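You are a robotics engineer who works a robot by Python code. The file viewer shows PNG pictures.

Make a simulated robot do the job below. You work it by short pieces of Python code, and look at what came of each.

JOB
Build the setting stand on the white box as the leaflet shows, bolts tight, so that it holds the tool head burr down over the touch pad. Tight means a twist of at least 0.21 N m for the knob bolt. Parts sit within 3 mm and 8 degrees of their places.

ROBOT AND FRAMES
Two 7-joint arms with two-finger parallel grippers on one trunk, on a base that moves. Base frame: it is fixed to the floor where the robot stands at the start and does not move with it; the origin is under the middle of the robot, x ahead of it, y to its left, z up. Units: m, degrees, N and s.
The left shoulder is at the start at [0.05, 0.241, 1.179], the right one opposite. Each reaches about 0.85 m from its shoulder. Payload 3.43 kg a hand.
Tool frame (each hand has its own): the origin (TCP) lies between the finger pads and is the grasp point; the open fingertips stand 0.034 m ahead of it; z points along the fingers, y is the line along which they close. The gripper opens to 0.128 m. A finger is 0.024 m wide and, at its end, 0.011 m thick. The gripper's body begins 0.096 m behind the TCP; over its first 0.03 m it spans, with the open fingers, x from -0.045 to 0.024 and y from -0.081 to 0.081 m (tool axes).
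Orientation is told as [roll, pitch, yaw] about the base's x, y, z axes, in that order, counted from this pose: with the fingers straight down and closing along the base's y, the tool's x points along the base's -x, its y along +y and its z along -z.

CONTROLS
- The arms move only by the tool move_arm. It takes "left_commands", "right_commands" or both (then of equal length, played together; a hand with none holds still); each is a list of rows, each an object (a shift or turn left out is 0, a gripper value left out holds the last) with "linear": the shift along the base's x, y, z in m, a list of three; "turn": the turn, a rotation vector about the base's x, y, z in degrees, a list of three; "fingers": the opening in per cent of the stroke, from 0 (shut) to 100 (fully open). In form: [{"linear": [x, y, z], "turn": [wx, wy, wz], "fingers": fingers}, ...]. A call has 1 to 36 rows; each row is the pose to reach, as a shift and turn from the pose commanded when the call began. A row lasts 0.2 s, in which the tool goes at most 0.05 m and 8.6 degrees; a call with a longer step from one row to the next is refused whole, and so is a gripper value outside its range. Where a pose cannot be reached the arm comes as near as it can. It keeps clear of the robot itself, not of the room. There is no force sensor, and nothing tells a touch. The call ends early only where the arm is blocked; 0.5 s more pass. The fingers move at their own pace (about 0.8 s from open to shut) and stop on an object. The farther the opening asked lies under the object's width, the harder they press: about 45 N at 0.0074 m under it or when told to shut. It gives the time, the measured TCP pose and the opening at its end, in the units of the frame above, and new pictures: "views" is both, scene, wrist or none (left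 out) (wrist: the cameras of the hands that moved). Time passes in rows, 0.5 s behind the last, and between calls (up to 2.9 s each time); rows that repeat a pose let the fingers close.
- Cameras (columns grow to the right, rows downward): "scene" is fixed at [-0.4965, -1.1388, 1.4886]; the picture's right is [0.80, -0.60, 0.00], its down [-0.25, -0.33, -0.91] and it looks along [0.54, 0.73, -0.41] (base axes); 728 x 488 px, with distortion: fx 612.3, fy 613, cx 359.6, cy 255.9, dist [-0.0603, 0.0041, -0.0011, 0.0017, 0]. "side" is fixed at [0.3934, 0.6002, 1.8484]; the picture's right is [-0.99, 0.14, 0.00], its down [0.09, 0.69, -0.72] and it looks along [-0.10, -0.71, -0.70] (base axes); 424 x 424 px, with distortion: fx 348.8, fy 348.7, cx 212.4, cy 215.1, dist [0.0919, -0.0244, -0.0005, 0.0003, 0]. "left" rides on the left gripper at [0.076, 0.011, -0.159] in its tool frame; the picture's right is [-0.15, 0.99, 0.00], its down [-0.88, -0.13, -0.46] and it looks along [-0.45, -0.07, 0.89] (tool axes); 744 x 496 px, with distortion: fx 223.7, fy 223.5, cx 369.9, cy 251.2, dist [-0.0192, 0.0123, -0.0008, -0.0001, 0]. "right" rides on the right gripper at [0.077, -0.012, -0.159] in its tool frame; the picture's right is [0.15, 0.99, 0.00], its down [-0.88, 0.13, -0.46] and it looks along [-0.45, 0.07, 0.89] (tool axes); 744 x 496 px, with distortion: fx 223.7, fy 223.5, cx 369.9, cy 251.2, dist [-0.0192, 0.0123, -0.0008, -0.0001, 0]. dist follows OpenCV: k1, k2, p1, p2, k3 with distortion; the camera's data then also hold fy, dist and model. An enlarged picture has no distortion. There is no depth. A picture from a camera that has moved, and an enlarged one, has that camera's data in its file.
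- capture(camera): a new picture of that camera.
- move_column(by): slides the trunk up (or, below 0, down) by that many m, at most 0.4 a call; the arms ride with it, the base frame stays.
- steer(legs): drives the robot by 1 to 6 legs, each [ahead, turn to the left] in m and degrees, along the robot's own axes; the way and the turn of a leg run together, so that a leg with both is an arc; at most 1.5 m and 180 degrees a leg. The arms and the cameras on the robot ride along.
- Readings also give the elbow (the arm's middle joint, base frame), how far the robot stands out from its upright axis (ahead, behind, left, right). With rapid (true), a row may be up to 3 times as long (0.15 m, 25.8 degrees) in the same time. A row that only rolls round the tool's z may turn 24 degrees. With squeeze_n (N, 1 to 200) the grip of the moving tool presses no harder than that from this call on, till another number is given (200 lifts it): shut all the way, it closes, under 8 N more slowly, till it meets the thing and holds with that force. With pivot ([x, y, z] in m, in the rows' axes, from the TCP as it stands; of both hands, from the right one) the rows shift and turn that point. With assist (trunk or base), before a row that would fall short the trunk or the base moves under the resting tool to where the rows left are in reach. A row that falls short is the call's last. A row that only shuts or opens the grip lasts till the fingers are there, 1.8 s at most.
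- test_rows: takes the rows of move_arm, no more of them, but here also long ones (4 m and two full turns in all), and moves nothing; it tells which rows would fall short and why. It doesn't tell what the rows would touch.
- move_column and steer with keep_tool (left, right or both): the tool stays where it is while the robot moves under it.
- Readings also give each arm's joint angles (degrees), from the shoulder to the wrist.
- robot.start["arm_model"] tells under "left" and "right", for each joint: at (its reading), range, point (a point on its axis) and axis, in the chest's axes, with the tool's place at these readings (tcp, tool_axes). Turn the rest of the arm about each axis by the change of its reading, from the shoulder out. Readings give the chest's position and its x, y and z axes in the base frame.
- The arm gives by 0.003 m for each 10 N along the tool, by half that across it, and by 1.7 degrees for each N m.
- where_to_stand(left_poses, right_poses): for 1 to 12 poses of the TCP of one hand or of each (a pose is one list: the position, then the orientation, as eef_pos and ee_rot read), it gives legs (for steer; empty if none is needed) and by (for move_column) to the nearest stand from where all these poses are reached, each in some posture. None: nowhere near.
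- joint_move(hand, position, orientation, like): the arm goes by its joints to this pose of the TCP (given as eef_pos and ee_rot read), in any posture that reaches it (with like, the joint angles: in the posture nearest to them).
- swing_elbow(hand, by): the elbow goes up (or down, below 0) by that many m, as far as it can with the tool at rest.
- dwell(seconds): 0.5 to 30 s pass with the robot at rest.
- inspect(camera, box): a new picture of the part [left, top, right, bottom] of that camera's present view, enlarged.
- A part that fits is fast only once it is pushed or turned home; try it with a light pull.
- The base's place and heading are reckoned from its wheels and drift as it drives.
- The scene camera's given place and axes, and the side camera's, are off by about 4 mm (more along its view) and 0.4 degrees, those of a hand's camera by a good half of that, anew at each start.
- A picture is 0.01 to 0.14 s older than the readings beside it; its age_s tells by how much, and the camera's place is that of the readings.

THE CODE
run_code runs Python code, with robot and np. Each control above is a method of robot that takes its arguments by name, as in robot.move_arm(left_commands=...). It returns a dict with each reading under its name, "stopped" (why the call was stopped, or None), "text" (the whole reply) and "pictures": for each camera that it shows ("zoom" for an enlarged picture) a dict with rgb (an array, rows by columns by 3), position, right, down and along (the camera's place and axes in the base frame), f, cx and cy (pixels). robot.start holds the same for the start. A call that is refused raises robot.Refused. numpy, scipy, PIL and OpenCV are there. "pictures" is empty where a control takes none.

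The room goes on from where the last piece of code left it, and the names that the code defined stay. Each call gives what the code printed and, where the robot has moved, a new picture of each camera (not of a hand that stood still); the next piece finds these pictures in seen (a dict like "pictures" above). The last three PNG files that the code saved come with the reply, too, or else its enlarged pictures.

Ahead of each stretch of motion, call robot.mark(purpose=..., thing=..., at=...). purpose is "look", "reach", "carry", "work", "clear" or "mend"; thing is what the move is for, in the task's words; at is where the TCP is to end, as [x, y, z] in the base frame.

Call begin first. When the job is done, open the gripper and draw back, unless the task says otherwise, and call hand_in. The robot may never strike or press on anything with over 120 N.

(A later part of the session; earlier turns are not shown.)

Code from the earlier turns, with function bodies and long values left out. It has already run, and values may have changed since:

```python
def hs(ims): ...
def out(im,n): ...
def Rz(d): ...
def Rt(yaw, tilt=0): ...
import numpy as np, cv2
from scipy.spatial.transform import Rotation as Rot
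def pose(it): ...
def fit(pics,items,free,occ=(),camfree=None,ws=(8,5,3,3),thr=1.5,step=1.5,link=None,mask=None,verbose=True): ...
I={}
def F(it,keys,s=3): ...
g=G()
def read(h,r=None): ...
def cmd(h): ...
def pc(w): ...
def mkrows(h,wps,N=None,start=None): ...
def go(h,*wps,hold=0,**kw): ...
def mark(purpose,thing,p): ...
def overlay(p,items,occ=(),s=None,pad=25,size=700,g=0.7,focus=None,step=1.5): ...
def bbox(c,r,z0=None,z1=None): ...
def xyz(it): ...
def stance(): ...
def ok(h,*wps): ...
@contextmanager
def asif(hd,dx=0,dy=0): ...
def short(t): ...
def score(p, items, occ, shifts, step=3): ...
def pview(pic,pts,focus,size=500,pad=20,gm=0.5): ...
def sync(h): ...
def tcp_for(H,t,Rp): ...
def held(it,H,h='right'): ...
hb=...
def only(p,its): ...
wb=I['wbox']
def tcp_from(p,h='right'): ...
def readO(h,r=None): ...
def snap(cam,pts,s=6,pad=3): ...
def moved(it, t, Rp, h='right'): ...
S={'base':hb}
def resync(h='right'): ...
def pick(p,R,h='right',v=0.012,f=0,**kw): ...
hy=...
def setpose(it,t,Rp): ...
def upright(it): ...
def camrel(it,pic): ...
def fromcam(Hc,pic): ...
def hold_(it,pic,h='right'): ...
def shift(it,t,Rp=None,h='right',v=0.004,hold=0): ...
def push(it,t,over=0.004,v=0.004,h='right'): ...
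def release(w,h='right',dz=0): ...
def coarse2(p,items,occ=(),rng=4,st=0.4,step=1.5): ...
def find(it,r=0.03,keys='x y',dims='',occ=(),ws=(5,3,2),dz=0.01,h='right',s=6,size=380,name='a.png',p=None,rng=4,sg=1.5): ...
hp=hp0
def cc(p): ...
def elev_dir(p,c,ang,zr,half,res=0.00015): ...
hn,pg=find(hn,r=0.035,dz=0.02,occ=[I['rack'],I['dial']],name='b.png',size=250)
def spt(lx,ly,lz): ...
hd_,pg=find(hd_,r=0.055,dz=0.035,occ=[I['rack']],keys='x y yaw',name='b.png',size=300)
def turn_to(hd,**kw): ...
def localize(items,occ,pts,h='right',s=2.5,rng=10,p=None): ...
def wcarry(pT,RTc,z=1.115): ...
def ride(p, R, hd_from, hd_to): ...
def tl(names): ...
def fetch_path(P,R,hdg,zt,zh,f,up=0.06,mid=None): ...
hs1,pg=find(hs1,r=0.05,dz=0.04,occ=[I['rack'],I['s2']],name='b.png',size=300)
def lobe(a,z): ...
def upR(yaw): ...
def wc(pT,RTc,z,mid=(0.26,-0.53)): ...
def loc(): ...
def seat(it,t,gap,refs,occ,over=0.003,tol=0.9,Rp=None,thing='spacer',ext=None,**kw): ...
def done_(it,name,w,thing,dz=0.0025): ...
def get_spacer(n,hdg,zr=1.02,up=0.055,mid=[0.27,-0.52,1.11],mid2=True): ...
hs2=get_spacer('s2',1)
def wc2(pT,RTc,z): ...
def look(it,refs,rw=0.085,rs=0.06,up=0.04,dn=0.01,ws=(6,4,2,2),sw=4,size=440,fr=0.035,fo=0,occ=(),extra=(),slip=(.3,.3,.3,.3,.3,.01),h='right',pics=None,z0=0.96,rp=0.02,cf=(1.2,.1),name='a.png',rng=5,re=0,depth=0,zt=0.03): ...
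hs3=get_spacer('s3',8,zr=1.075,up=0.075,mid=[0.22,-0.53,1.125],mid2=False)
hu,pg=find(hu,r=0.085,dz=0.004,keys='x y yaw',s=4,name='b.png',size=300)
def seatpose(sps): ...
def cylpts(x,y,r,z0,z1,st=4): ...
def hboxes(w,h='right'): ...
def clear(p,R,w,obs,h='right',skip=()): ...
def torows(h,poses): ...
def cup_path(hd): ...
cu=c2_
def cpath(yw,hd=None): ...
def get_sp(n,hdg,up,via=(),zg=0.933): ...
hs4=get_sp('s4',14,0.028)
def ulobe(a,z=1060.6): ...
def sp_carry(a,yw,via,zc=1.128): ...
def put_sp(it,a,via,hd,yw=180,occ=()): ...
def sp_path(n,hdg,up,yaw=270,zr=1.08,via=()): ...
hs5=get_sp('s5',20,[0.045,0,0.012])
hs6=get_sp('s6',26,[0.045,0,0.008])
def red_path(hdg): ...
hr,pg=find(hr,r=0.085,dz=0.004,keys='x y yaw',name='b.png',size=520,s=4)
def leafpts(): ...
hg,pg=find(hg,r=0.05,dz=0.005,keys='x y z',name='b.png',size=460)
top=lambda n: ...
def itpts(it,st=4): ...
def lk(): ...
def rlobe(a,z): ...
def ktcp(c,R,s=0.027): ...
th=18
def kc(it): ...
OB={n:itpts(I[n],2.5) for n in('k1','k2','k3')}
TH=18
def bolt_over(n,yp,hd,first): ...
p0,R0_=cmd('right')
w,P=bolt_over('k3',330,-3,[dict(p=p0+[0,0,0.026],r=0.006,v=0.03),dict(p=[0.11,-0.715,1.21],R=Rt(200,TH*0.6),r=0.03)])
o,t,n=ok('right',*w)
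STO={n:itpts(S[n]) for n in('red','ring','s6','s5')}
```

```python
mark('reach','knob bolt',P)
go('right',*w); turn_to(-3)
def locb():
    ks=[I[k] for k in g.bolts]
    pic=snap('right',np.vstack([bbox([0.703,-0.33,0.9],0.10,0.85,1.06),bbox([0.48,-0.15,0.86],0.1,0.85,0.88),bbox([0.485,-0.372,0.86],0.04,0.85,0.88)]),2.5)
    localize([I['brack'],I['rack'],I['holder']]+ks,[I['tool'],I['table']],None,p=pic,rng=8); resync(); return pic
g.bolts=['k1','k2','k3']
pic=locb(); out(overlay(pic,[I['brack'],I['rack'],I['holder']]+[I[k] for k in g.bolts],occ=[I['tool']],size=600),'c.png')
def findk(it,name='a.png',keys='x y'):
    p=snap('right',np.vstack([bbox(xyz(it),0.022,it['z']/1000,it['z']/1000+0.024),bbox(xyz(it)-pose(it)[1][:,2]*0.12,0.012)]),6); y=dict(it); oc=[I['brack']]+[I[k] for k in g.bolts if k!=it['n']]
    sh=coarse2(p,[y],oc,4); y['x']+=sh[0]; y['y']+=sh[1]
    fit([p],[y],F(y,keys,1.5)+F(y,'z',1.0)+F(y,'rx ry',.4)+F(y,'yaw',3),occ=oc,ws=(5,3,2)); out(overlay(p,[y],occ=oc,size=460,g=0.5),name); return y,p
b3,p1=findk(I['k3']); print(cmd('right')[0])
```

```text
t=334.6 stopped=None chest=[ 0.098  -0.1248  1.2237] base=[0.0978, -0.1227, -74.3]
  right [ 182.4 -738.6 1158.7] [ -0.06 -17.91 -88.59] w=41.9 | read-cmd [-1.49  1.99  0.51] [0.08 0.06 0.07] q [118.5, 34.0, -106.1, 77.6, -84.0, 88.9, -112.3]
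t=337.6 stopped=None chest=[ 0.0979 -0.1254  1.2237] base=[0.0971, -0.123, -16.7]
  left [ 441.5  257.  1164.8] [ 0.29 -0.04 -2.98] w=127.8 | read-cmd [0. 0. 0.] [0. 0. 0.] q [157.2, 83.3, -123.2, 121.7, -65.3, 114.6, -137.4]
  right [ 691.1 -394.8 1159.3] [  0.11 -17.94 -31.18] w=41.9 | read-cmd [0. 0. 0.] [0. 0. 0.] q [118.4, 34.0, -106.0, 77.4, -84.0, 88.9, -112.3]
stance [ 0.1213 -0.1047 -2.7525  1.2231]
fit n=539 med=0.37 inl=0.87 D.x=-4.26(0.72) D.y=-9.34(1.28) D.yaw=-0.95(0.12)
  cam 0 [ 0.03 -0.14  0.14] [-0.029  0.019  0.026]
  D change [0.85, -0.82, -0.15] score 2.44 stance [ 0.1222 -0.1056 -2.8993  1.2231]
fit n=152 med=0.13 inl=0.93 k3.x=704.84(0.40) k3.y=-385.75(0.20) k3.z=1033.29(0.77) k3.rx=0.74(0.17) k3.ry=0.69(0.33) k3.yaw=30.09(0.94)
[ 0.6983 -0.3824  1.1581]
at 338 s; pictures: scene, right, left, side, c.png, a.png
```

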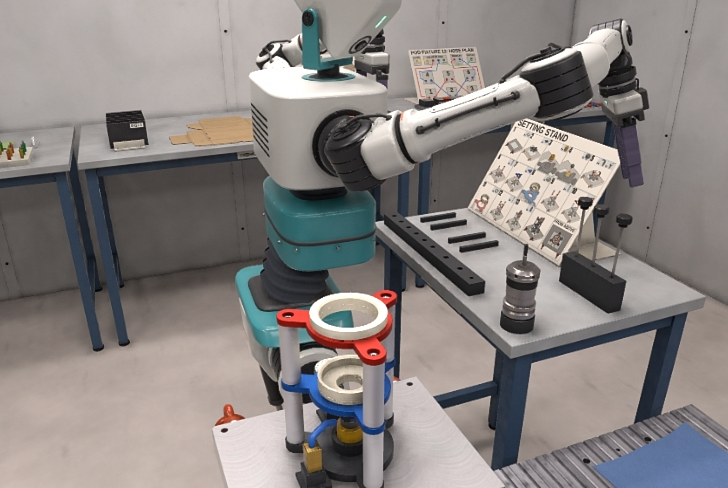

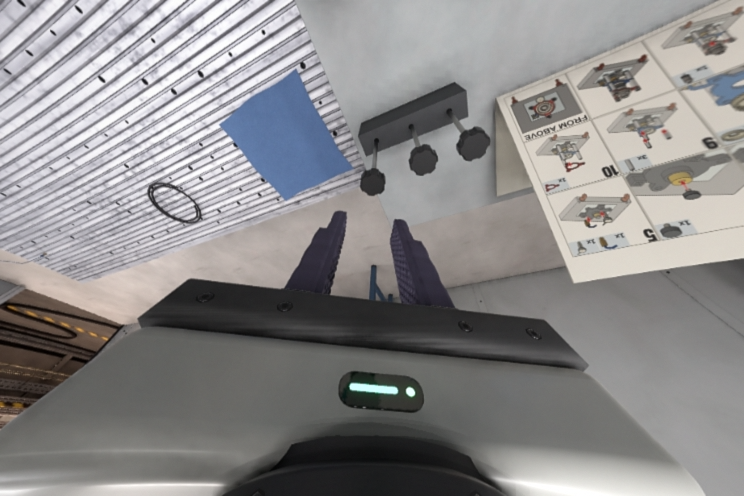

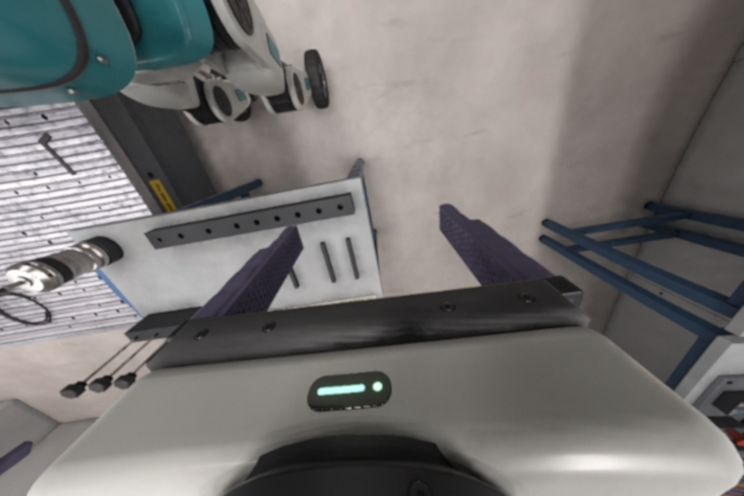

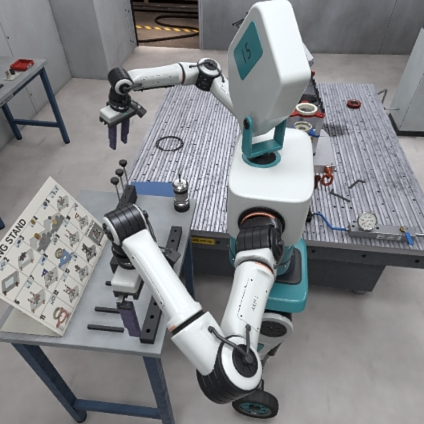

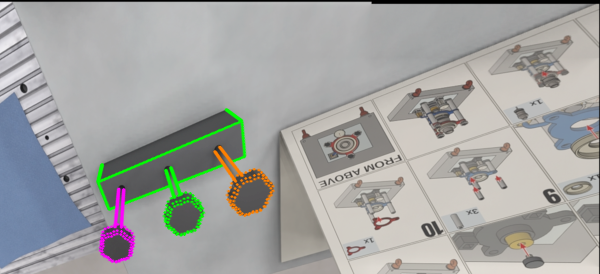

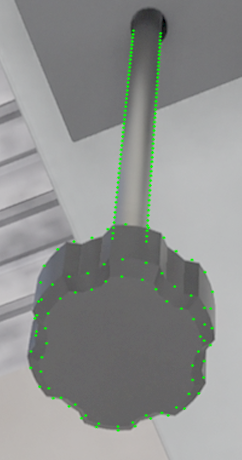

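```python
def pick_bolt(b,yp):
    R=Rt(yp,TH); P=ktcp(kc(b),R); resync(); o,t,n=ok('right',dict(p=P,R=R)); assert o,t
    pick(P,R,v=0.02)
    y=dict(b); oc=[I['brack']]+[I[k] for k in g.bolts if k!=b['n']]
    pts=np.vstack([bbox(xyz(b),0.025,b['z']/1000,b['z']/1000+0.024),bbox(xyz(b)-pose(b)[1][:,2]*0.12,0.012)])
    pw=snap('right',pts,6); sh=coarse2(pw,[y],oc,3); y['x']+=sh[0]; y['y']+=sh[1]
    fit([pw],[y],F(y,'x y',1.5)+F(y,'z',1.0)+F(y,'rx ry',.4)+F(y,'yaw',4),occ=oc,ws=(5,3,2))
    hold_(y,pw); g.it=y; g.bolts.remove(b['n']); print('in hand',g.H[0]*1000,g.last['right_width'],'knob centre in tool',read('right')[1].T@(kc(y)-read('right')[0])*1000)
    ps=snap('scene',pts,6)
    out(hs([overlay(pw,[y],occ=oc,size=460,g=0.5),overlay(ps,[y],occ=oc,size=460,g=0.5)]),'b.png'); return y
b3=pick_bolt(b3,330)
```

```text
t=340.2 stopped=None chest=[ 0.0979 -0.1249  1.2237] base=[0.0971, -0.1229, -16.6]
  right [ 697.8 -381.8 1075. ] [  0.11 -17.94 -29.9 ] w=28.5 | read-cmd [-0.01 -0.03  1.87] [ 0.12 -0.    0.13] q [111.1, 36.6, -108.5, 84.1, -89.8, 80.9, -106.8]
fit n=166 med=0.16 inl=0.94 k3.x=704.31(0.43) k3.y=-385.88(0.22) k3.z=1033.53(0.55) k3.rx=0.33(0.15) k3.ry=0.87(0.30) k3.yaw=30.87(0.89)
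in hand [ 4.232  -0.0618 40.8425] 0.0285 knob centre in tool [-0.3764 -0.0152 27.4112]
at 340 s; pictures: scene, right, side, b.png
```

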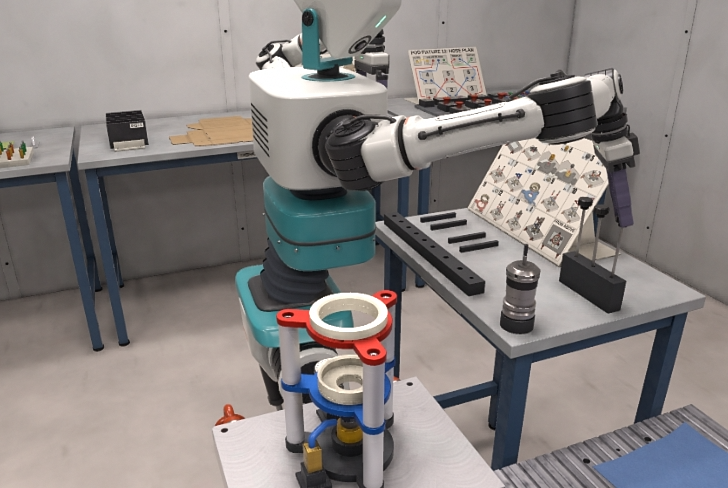

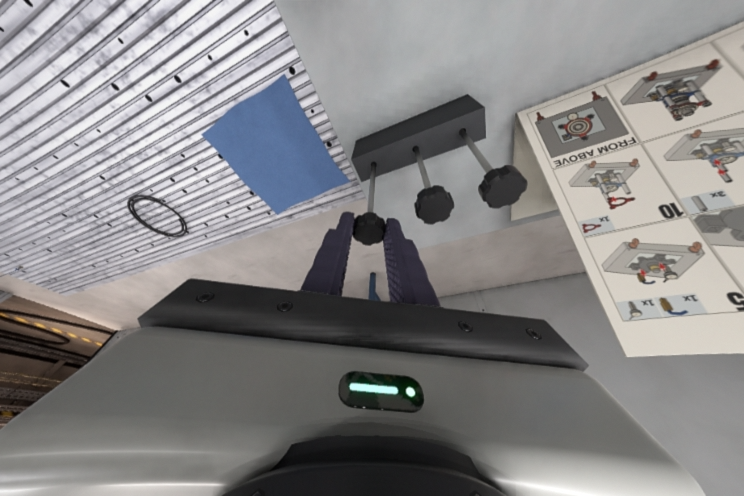

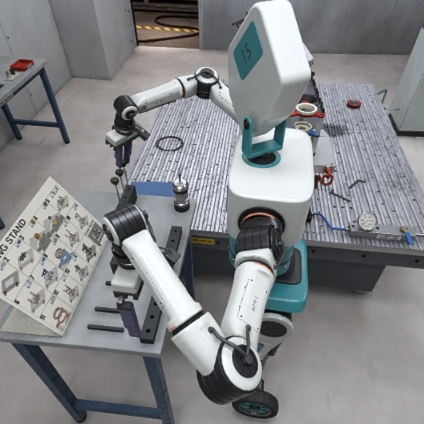

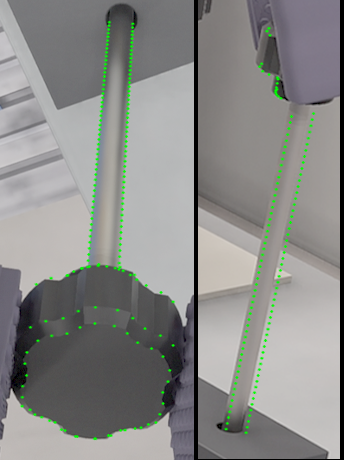

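```python
def upT(yaw,th=None):
    R=Rt(yaw,TH if th is None else th); z=(R@g.H[1])[:,2]; ax=np.cross(z,[0,0,1.]); return Rot.from_rotvec(ax).as_matrix()@R
def bolt_out(b,a,hd,ys=262,zt=1.173):
    p0,R0_=cmd('right'); ax=pose(b)[1][:,2]; RTc=upT(ys); pT=rlobe(a,zt+b['l']/1000)-RTc@g.H[0]; pa,Ra=ride(pT,RTc,stance()[2],hd)
    w=[dict(p=p0+ax*0.085,v=0.022,r=0.008),dict(p=p0+ax*0.085+[-0.02,-0.015,0.06],r=0.04),dict(p=pa,R=Ra)]
    o,t,n=ok('right',*w,dict(p=pa-[0,0,0.205],r=0.001)); assert o,t
    mark('carry','knob bolt',pT-[0,0,zt+b['l']/1000-1.152]); go('right',*w)
b3['l']=183
bolt_out(b3,240,-66)
y=held(b3,g.H); t,R=pose(y); pts=np.vstack([bbox(t,0.025,t[2],t[2]+0.024),bbox(t-R[:,2]*0.19,0.012)])
pw=snap('right',pts,6); ps=snap('scene',pts,6); tip=t-R[:,2]*0.175
out(hs([overlay(pw,[y],size=520,g=0.5),overlay(ps,[y],size=520,g=0.5),np.asarray(pview(ps,None,bbox(tip,0.006,tip[2]-0.012,tip[2]+0.02),size=520,gm=0.8)),np.asarray(pview(pw,None,bbox(tip,0.006,tip[2]-0.012,tip[2]+0.03),size=400,gm=0.8))]),'a.png')
```

```text
t=343.2 stopped=None chest=[ 0.0981 -0.1251  1.2238] base=[0.0971, -0.1229, -16.6]
  right [ 530.9 -505.  1396.7] [  0.01 -18.74 -34.7 ] w=28.5 | read-cmd [-0.01 -1.95  0.74] [-0.03  0.26  0.1 ] q [155.6, 44.4, -114.1, 72.6, -70.5, 116.1, -127.1]
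at 343 s; pictures: scene, right, side, z.png, a.png
```

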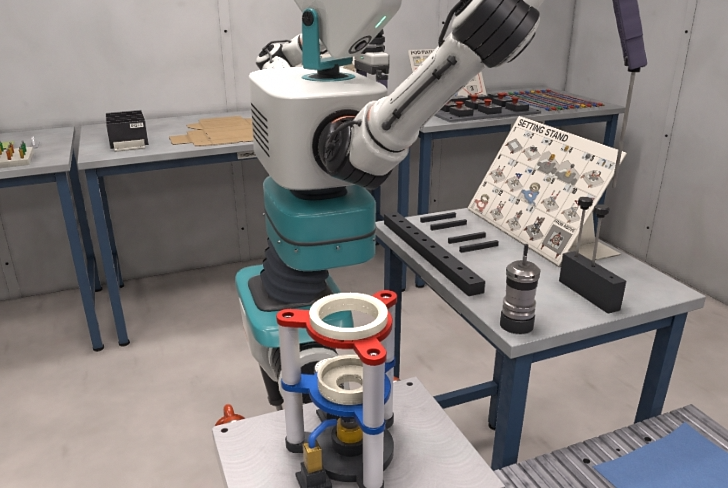

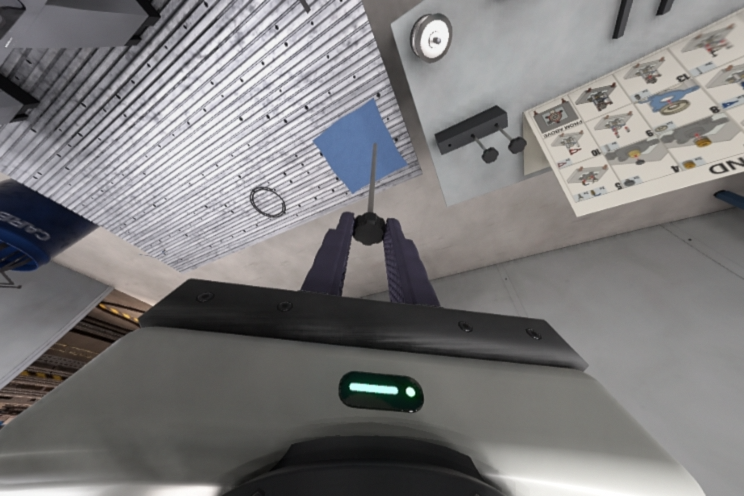

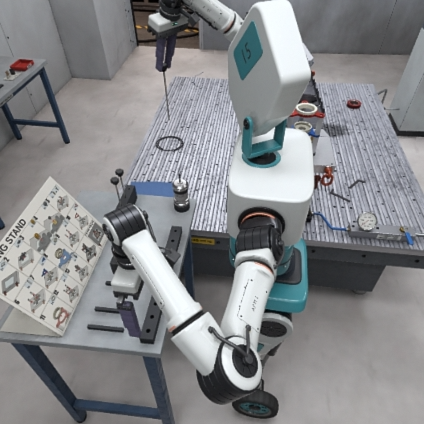

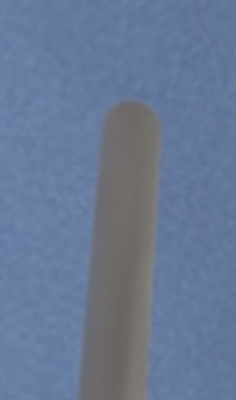

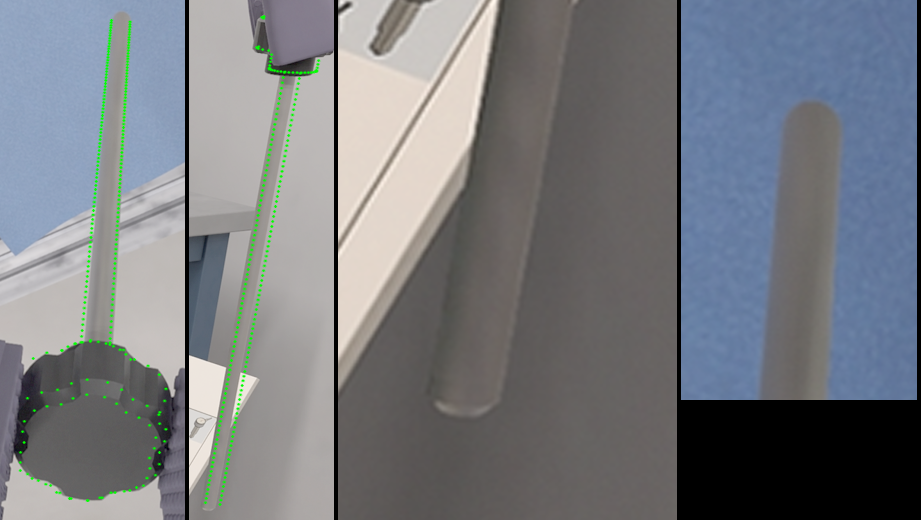

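```python
ya=dict(y,et='o',l=183); 
fit([ps],[ya],F(ya,'x y z',1.5)+F(ya,'rx ry',.3)+F(ya,'l',1.5),ws=(10,6,3,2),thr=0.8)
yb=dict(y,et='o',l=ya['l'])
fit([pw],[yb],F(yb,'x y',1)+F(yb,'z',.4)+F(yb,'rx ry',.3)+F(yb,'yaw',3)+F(yb,'l',.3),ws=(6,4,3,2))
b3=yb; hold_(b3,pw); g.it=b3; print(g.H[0]*1000,g.piv)
turn_to(-66)
def locs(extra_occ=()):
    pic=snap('right',np.vstack([bbox(xyz(hb),0.2,0.96,0.97),bbox(xyz(hb),0.09,1.1,1.16)]),4)
    localize([wb,hr,hg],([held(g.it,g.H)] if g.it else [])+[hu,hb,hs1,hs2,hs3,hs4,hs5,hs6,cu,hn,hd_]+list(extra_occ),None,p=pic,rng=14); resync(); return pic
pic=locs()
y=held(b3,g.H); print('tip',(xyz(y)-pose(y)[1][:,2]*y['l']/1000)*1000,'hole',rlobe(240,1.147)*1000)
out(overlay(pic,[y,hr,hg,wb],occ=[hu,cu,hs4,hs5,hs6],size=600),'a.png')
```

```text
fit n=230 med=0.16 inl=0.97 k3.x=537.18(1.03) k3.y=-509.33(1.02) k3.z=1355.36(0.22) k3.rx=0.02(0.21) k3.ry=0.29(0.21) k3.l=182.87(0.47)
fit n=245 med=0.20 inl=0.97 k3.x=538.61(0.23) k3.y=-509.67(0.14) k3.z=1356.63(0.32) k3.rx=-0.21(0.05) k3.ry=0.18(0.07) k3.yaw=25.84(0.84) k3.l=182.86(0.30)
[ 4.535  -0.0619 40.0723] [ 0.0002 -0.0003  0.0129]
t=346.4 stopped=None chest=[ 0.0981 -0.1249  1.2238] base=[0.0985, -0.1234, -78.2]
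  left [ 593.6 -206.6 1163.9] [  0.33  -0.13 -63.5 ] w=127.8 | read-cmd [0. 0. 0.] [0. 0. 0.] q [157.1, 83.2, -123.1, 121.7, -65.3, 114.5, -137.4]
  right [ -35.  -654.1 1395.2] [  0.34 -18.71 -96.51] w=28.5 | read-cmd [0. 0. 0.] [0. 0. 0.] q [156.0, 44.3, -114.8, 72.5, -70.1, 115.6, -127.2]
stance [  0.1224  -0.1049 -65.8161   1.2232]
fit n=939 med=0.31 inl=0.97 D.x=-5.39(0.81) D.y=-8.18(0.58) D.yaw=-2.08(0.07)
  cam 0 [ 0.01 -0.68  0.64] [-0.102 -0.076 -0.081]
  D change [-1.13, 1.16, 0.29] score 2.13 stance [  0.1212  -0.1038 -65.5286   1.2232]
tip [ -46.9519 -658.4995 1172.8454] hole [ -50.1022 -658.5968 1147.    ]
at 346 s; pictures: scene, right, left, side, a.png
```

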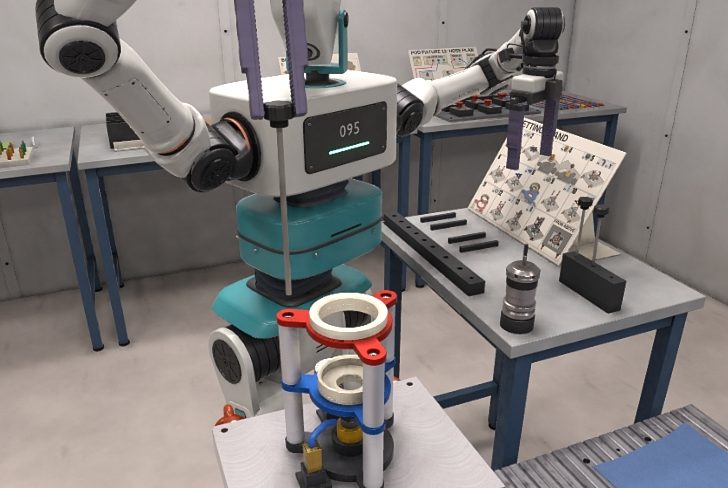

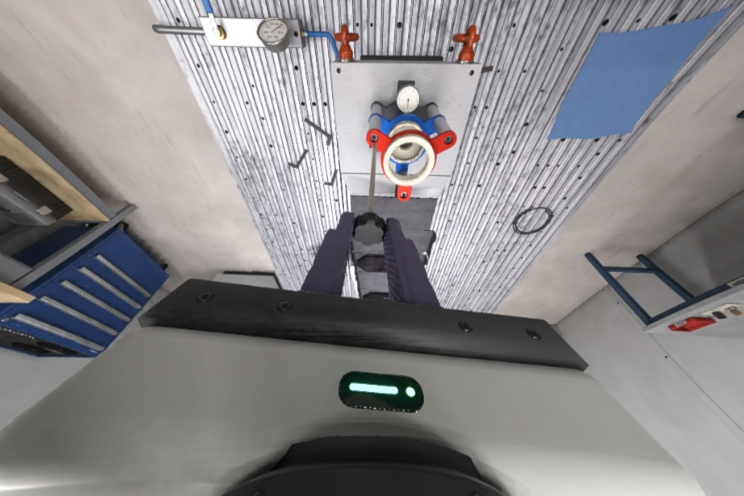

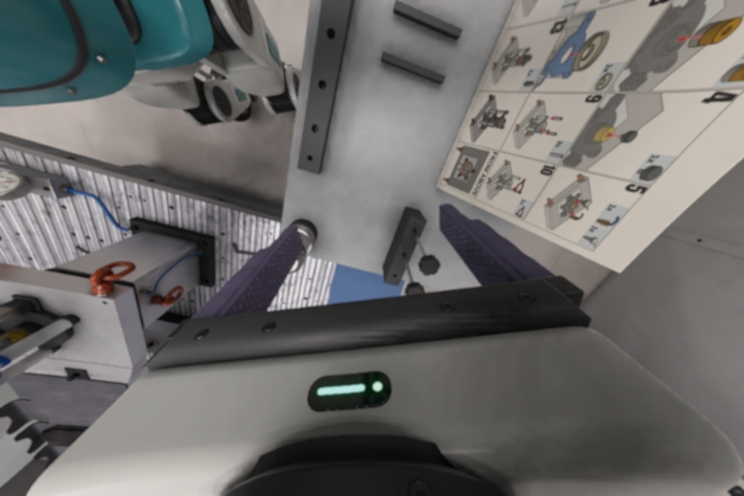

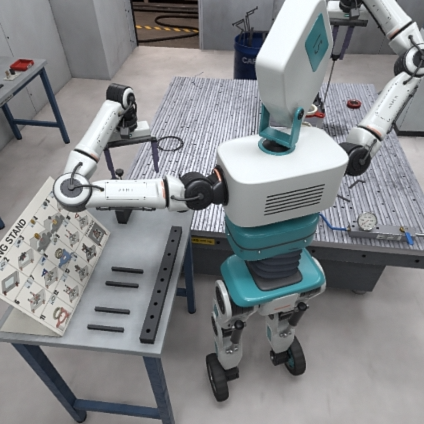

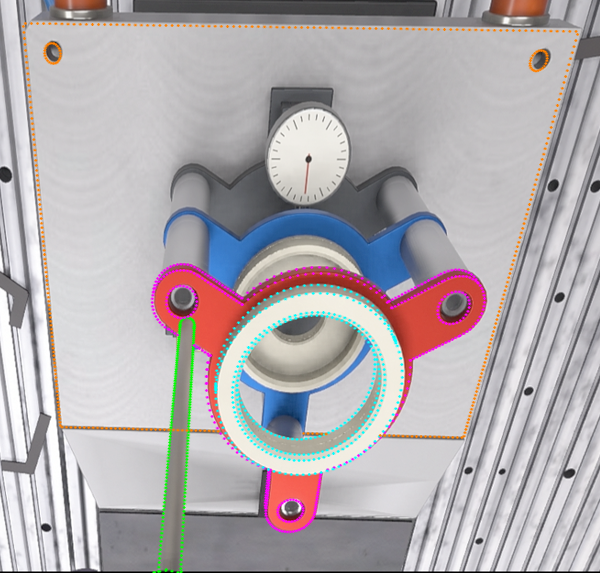

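```python
BREF=[hr,hg,hs4,hs5,hs6,hu,cu,hb,wb,hs1,hs2,hs3]
def tipof(b): t,R=pose(b); return t-R[:,2]*b['l']/1000
def blook(b,sp,extra=(),name='a.png',first=False,occ=()):
    look(b,BREF,occ=[hp,hn,hd_,hy]+list(occ),slip=(.25,.25,.25,.3,.3,.5),depth=0.7 if first else 0,rng=5,extra=list(extra),dn=0.19,up=0.025,rs=0.085,rp=0.022,fr=0.02,fo=0,size=60,cf=(1.5,0.2),rw=0.11,sw=5,zt=0.2,name='z.png')
    c=xyz(sp)+[0,0,0.086]; its=[b]+BREF; tp=tipof(b); lo=max(tp[2],1.14)
    f1=bbox(c,0.018,1.132,max(lo+0.012,1.165)); f2=bbox(xyz(b),0.025,xyz(b)[2]-0.01,xyz(b)[2]+0.03)
    out(hs([overlay(g.view[0],its,occ=list(occ),size=380,focus=f1,g=0.6),overlay(g.view[1],its,occ=list(occ),size=380,focus=f1,g=0.6),overlay(g.view[0],its,occ=list(occ),size=380,focus=f2,g=0.6)]),name)
    t,R=pose(b); at=lambda z:(t+R[:,2]*(z-t[2])/R[2,2])
    print('  tip',(tp*1000).round(2),'tip-bore',((tp-xyz(sp))[:2]*1000).round(2),'axis at 1143 - bore',((at(1.143)-xyz(sp))[:2]*1000).round(2),'collar above red',round(b['z']-hr['z']-8,2))
blook(b3,hs4,extra=F(hr,'x y',.4)+F(hr,'yaw',.2)+F(hg,'x y',.5)+F(hs4,'x y',.3),first=True)
def bt(b,sp,ztip): return np.array([sp['x'],sp['y'],ztip+b['l']])/1000
shift(b3,bt(b3,hs4,1148.5),upright(b3),v=0.008)
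blook(b3,hs4,name='b.png')
```

```text
fit n=5101 med=0.44 inl=0.86 cam.tx=0.31(0.13) cam.ty=-0.86(0.18) cam.tz=0.69(0.19) cam.ax=-0.12(0.02) cam.ay=-0.13(0.02) cam.az=-0.05(0.02) slip.x=-0.03(0.06) slip.y=0.00(0.16) slip.z=-0.02(0.19) slip.rx=0.11(0.08) slip.ry=-0.01(0.03) slip.yaw=-0.00(0.43) slip.d=0.60(0.29) red.x=8.89(0.04) red.y=-692.62(0.05) red.yaw=-89.94(0.04) ring.x=8.37(0.04) ring.y=-692.34(0.05) s4.x=-50.15(0.04) s4.y=-658.39(0.11)
  part [ -47.63 -659.8  1354.41] rx ry yaw [  0.22  -0.01 -36.98] inhand [ 4.4 -0.1 40.6]
  tip [ -47.6  -659.12 1171.55] tip-bore [ 2.56 -0.73] axis at 1143 - bore [ 2.56 -0.62] collar above red 207.81
t=347.6 stopped=None chest=[ 0.0978 -0.125   1.2238] base=[0.0984, -0.1234, -78.3]
  right [ -50.7 -649.  1373.6] [  0.34 -18.71 -97.64] w=28.5 | read-cmd [-1.79  0.16  1.54] [ 0.17 -0.04  0.04] q [155.7, 48.1, -114.8, 78.9, -70.6, 113.9, -124.3]
fit n=5043 med=0.41 inl=0.86 cam.tx=-0.08(0.12) cam.ty=-0.62(0.13) cam.tz=1.36(0.15) cam.ax=-0.01(0.02) cam.ay=-0.02(0.02) cam.az=0.02(0.02) slip.x=0.05(0.06) slip.y=-0.04(0.12) slip.z=-0.04(0.12) slip.rx=-0.02(0.07) slip.ry=0.02(0.03) slip.yaw=-0.00(0.43)
  part [ -51.33 -658.3  1331.37] rx ry yaw [  0.16  -0.01 -36.98] inhand [ 4.3 -0.  40.7]
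  tip [ -51.32 -657.79 1148.51] tip-bore [-1.16  0.6 ] axis at 1143 - bore [-1.16  0.62] collar above red 184.77
at 348 s; pictures: scene, right, side, a.png, z.png, b.png
```

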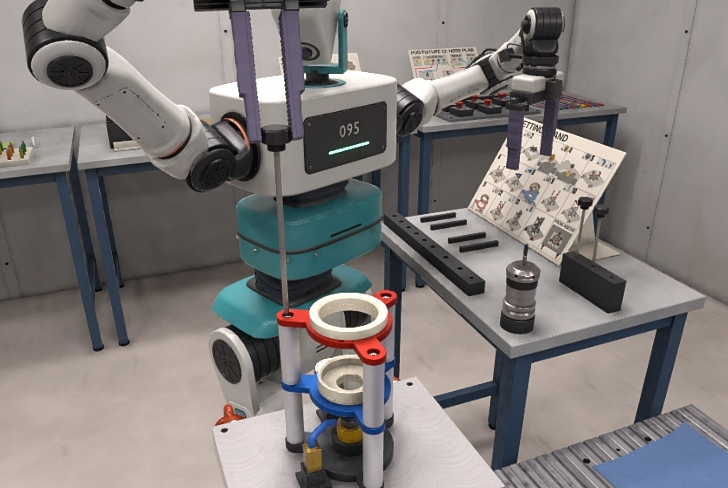

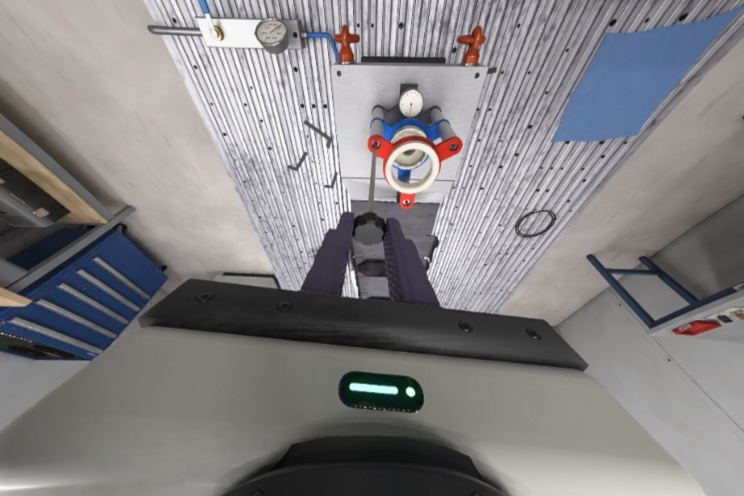

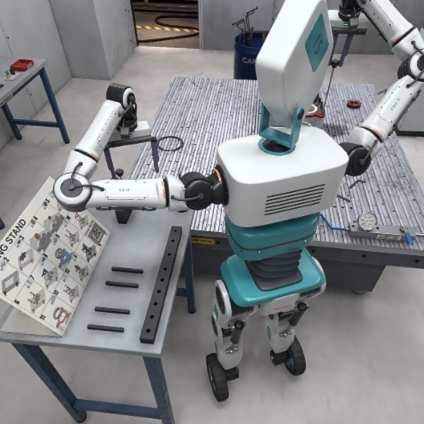

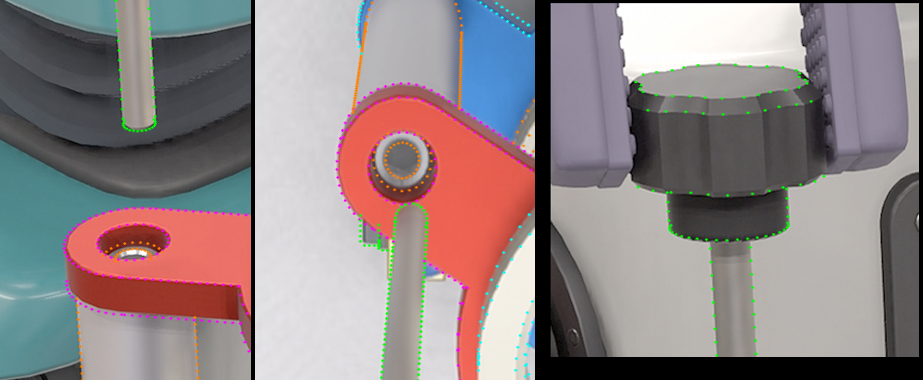

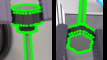

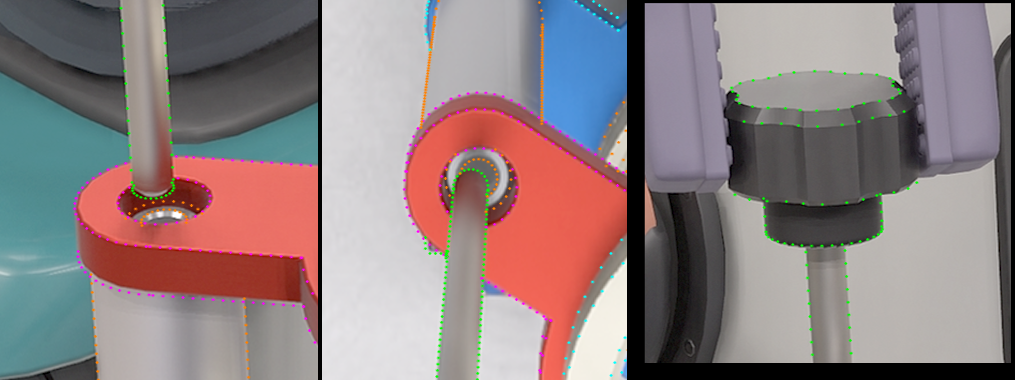

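```python
def feed(b,sp,ztip,v=0.006,lead=0.002,tipaim=True,dxy=(0,0)):
    # line the bolt up by a pure shift, then lower it
    t,R=pose(b); ref=tipof(b) if tipaim else t; e=xyz(sp)-ref+np.r_[dxy,0]/1000; e[2]=0; p0,_=cmd('right'); dz=ztip/1000-tipof(b)[2]
    go('right',dict(p=p0+e-[0,0,lead],v=0.003,r=0.0005),dict(p=p0+e+[0,0,dz],v=v)); setpose(b,t+e+[0,0,dz],R)
mark('work','knob bolt',cmd('right')[0]-[0,0,0.175])
feed(b3,hs4,1136,v=0.004); blook(b3,hs4)
```

```text
t=348.6 stopped=None chest=[ 0.0978 -0.125   1.2238] base=[0.0984, -0.1234, -78.3]
  right [ -49.4 -649.5 1361.3] [  0.24 -18.81 -97.64] w=28.5 | read-cmd [-1.72  0.32  1.75] [0.08 0.07 0.01] q [155.1, 49.5, -114.9, 81.7, -70.9, 112.8, -122.9]
fit n=4946 med=0.43 inl=0.86 cam.tx=0.23(0.13) cam.ty=0.11(0.13) cam.tz=0.99(0.15) cam.ax=-0.00(0.02) cam.ay=-0.03(0.02) cam.az=0.06(0.02) slip.x=0.02(0.06) slip.y=-0.02(0.12) slip.z=-0.00(0.12) slip.rx=-0.04(0.13) slip.ry=0.01(0.04) slip.yaw=-0.03(0.43)
  part [ -49.54 -659.19 1318.68] rx ry yaw [  0.1    0.09 -36.97] inhand [ 4.3 -0.  40.7]
  tip [ -49.84 -658.88 1135.82] tip-bore [ 0.31 -0.48] axis at 1143 - bore [ 0.33 -0.5 ] collar above red 172.08
at 349 s; pictures: scene, right, side, z.png, a.png
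```

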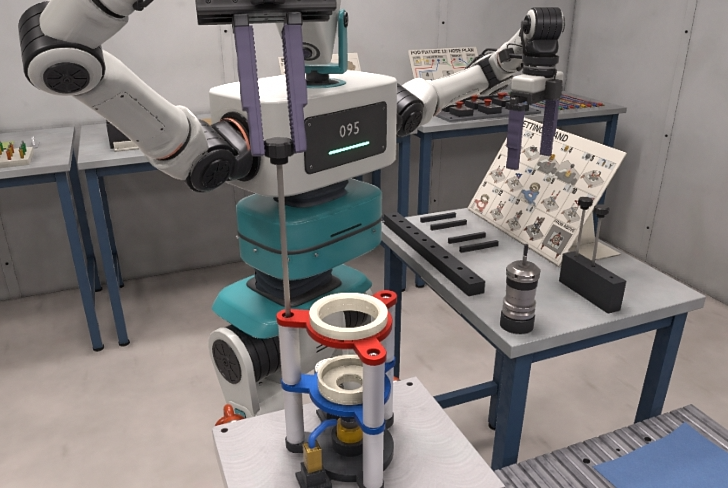

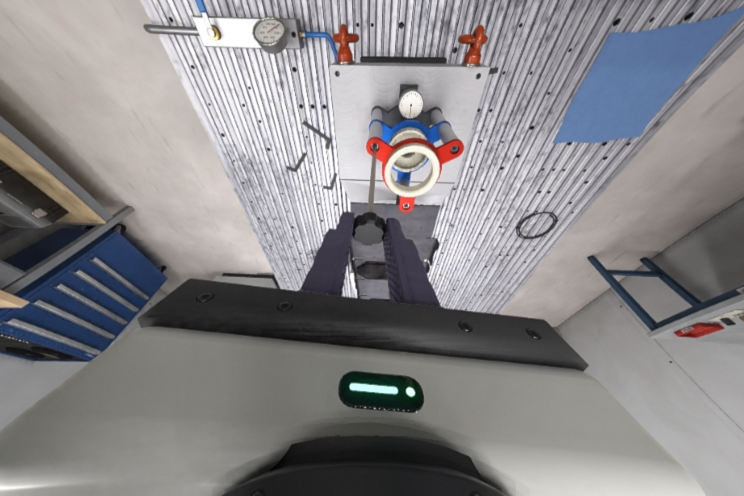

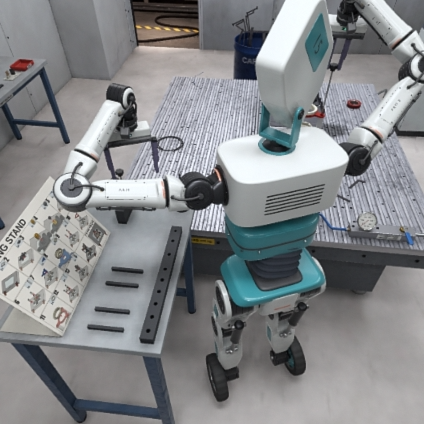

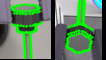

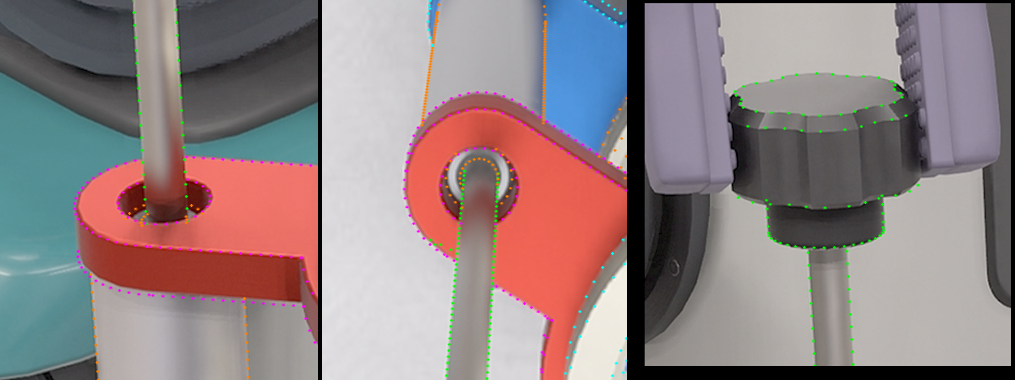

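```python
feed(b3,hs4,1049.5,v=0.012,tipaim=False); blook(b3,hs4,extra=F(hr,'x y',.6)+F(hu,'x y',.4))
```

```text
t=350.8 stopped=None chest=[ 0.0979 -0.125   1.224 ] base=[0.0984, -0.1234, -78.3]
  right [ -48.9 -649.2 1273.4] [  0.34 -18.81 -97.74] w=28.5 | read-cmd [-0.6  -0.2   0.17] [ 0.07 -0.03 -0.06] q [152.2, 59.3, -117.7, 99.0, -74.4, 105.1, -115.2]
fit n=4636 med=0.43 inl=0.84 cam.tx=1.33(0.12) cam.ty=-0.68(0.11) cam.tz=1.21(0.12) cam.ax=-0.02(0.02) cam.ay=-0.19(0.02) cam.az=0.10(0.02) slip.x=-0.05(0.06) slip.y=0.18(0.10) slip.z=0.19(0.10) slip.rx=0.04(0.19) slip.ry=-0.05(0.06) slip.yaw=0.03(0.42) red.x=8.81(0.04) red.y=-692.61(0.05) blue.x=8.70(0.04) blue.y=-692.62(0.05)
  part [ -50.03 -658.58 1232.44] rx ry yaw [  0.04   0.06 -37.04] inhand [ 4.4 -0.1 40.5]
  tip [ -50.21 -658.44 1049.58] tip-bore [-0.06 -0.05] axis at 1143 - bore [ 0.03 -0.12] collar above red 85.84
at 351 s; pictures: scene, right, side, z.png, a.png
```

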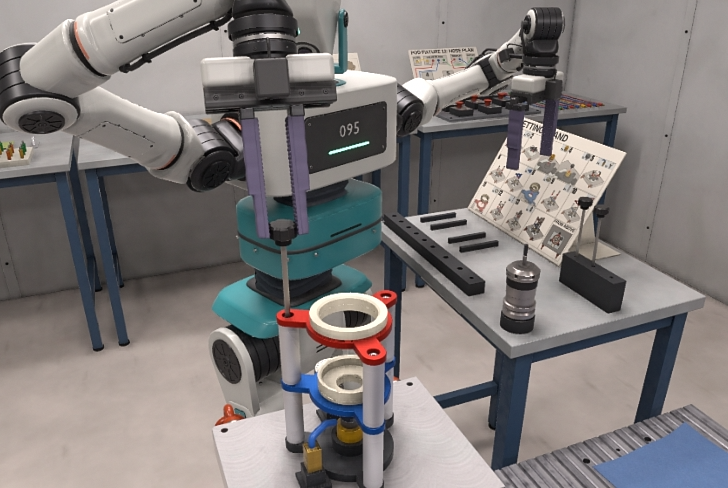

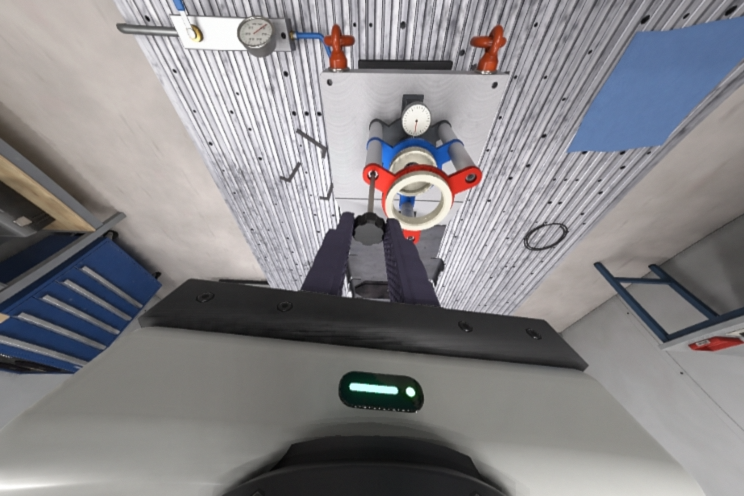

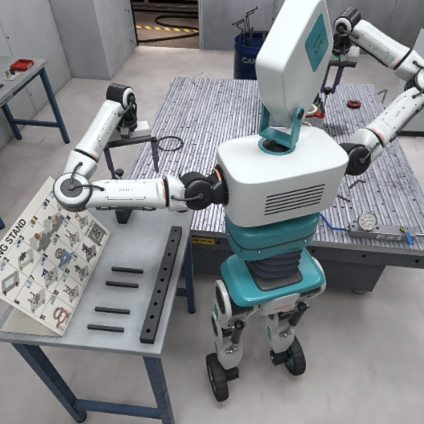

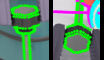

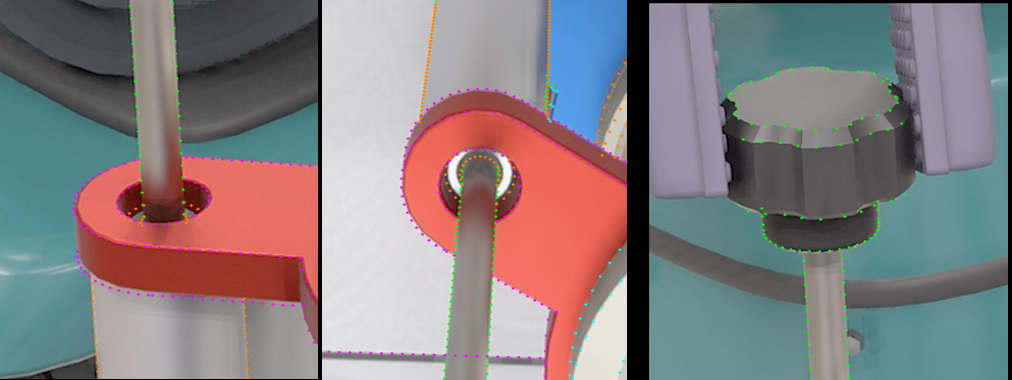

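```python
t,R=pose(b3); p0,_=cmd('right'); dz=0.9675-tipof(b3)[2]
go('right',dict(p=p0+[0,0,dz+0.01],v=0.012,r=0.001),dict(p=p0+[0,0,dz],v=0.003)); setpose(b3,t+[0,0,dz],R)
blook(b3,hs4,extra=F(hr,'x y',.6)+F(hu,'x y',.4)+F(hb,'x y',.5))
```

```text
t=353.5 stopped=None chest=[ 0.0977 -0.125   1.2235] base=[0.0984, -0.1234, -78.3]
  right [ -49.5 -649.1 1192.5] [  0.24 -18.71 -97.74] w=28.5 | read-cmd [-1.18 -0.16  1.35] [ 0.18  0.05 -0.09] q [147.5, 66.4, -121.2, 110.7, -80.5, 97.7, -110.0]
fit n=4151 med=0.60 inl=0.79 cam.tx=0.09(0.12) cam.ty=-0.11(0.11) cam.tz=1.88(0.09) cam.ax=-0.09(0.02) cam.ay=0.03(0.02) cam.az=-0.03(0.02) slip.x=0.06(0.07) slip.y=0.28(0.10) slip.z=0.30(0.09) slip.rx=-0.03(0.24) slip.ry=-0.03(0.23) slip.yaw=0.01(0.42) red.x=8.73(0.04) red.y=-692.59(0.06) blue.x=8.53(0.04) blue.y=-692.54(0.05) base.x=8.56(0.04) base.y=-692.54(0.06)
  part [ -50.28 -658.61 1151.17] rx ry yaw [  0.08  -0.04 -36.96] inhand [ 4.6 -0.  40.1]
  tip [ -50.14 -658.36  968.31] tip-bore [0.01 0.03] axis at 1143 - bore [-0.12 -0.21] collar above red 4.57
at 354 s; pictures: scene, right, side, z.png, a.png
```

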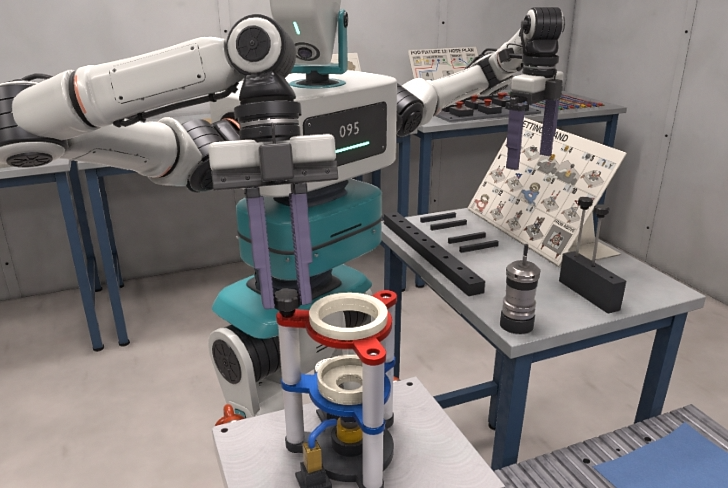

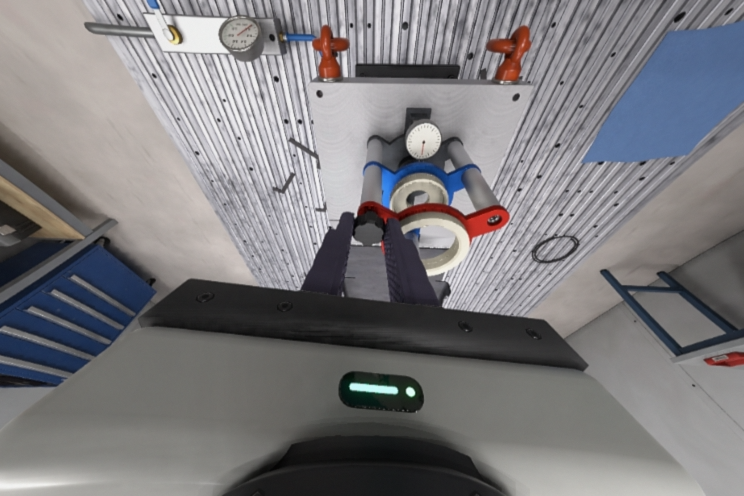

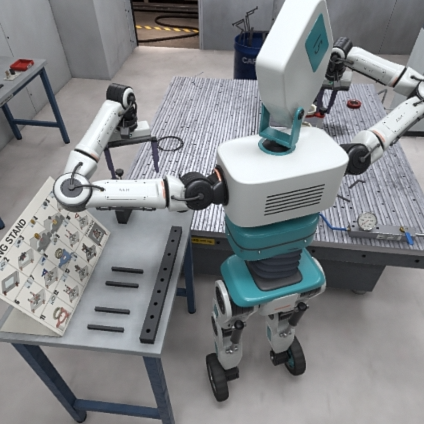

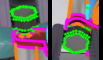

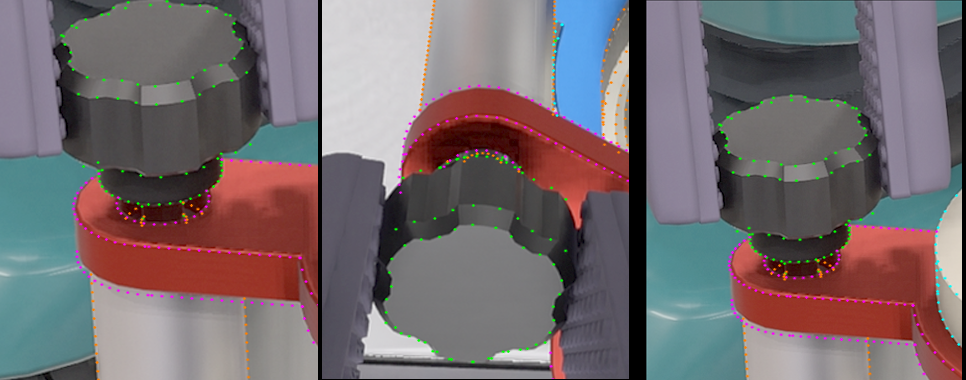

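```python
def rest(b,sp,name='a.png',cams=('scene','right'),extra=(),occ=(),ys=25):
    # a free bolt in its bore: height and turn of the knob against the red plate
    c=xyz(sp)+[0,0,0.086]; pts=np.vstack([bbox(xyz(hr),0.085,1.13,1.16),bbox(c,0.03,1.13,1.185)])
    P=[snap(cm,pts,6) for cm in cams]; cf={i:([.0015]*3+[.003]*3 if cm!='scene' else [.0005]*3+[.0003]*3) for i,cm in enumerate(cams)}
    oc=[hs4,hs5,hs6,cu,hu]+[k for k in g.inb if k is not b]+list(occ)
    ps,cc=fit(P,[hr,hg],[],occ=oc+[b],camfree=cf,ws=(9,6,3),step=2,verbose=False)
    for p,q in zip(P,ps): p.clear(); p.update({k:v for k,v in q.items() if k not in('cam','adj','tcp')})
    b['rx']=b['ry']=0
    zs=np.arange(-6,6.01,0.3); sc=score(P[0],[b],oc+[hr,hg],[(0,0,z) for z in zs],1.0); b['z']+=float(zs[sc.argmax()])
    if ys:
        y0=b['yaw']; best=[]
        for d in np.arange(-30,30,3): b['yaw']=y0+d; best.append(sum(score(p,[b],oc+[hr,hg],[(0,0,0)],1.0)[0] for p in P))
        b['yaw']=y0+np.arange(-30,30,3)[int(np.argmax(best))]
    fit(P,[b],F(b,'x y',.6)+F(b,'z',1)+F(b,'yaw',4),occ=oc+[hr,hg],ws=(5,3,2))
    print('  gap %.2f yaw %.1f'%(b['z']-hr['z']-8,b['yaw']))
    out(hs([overlay(p,[b,hr,hg],occ=oc,size=380,focus=bbox(c,0.02,1.135,1.178),g=0.55) for p in P]),name); return P
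g.inb=[b3]; g.it=None
mark('clear','knob bolt',cmd('right')[0]+[0,0,0.04]); release(0.036)
P_=rest(b3,hs4)
```

```text
t=354.3 stopped=None chest=[ 0.0979 -0.1249  1.2235] base=[0.0985, -0.1234, -78.3]
  right [ -48.2 -648.1 1192.2] [  0.24 -18.91 -97.64] w=36.1 | read-cmd [0.13 0.86 1.05] [-0.02  0.08  0.01] q [147.4, 66.3, -121.2, 110.7, -80.4, 97.7, -109.8]
fit n=169 med=0.52 inl=0.82 k3.x=-50.29(0.06) k3.y=-658.77(0.08) k3.z=1151.20(0.06) k3.yaw=-36.85(0.63)
  gap 4.59 yaw -36.9
at 354 s; pictures: scene, right, side, a.png
```

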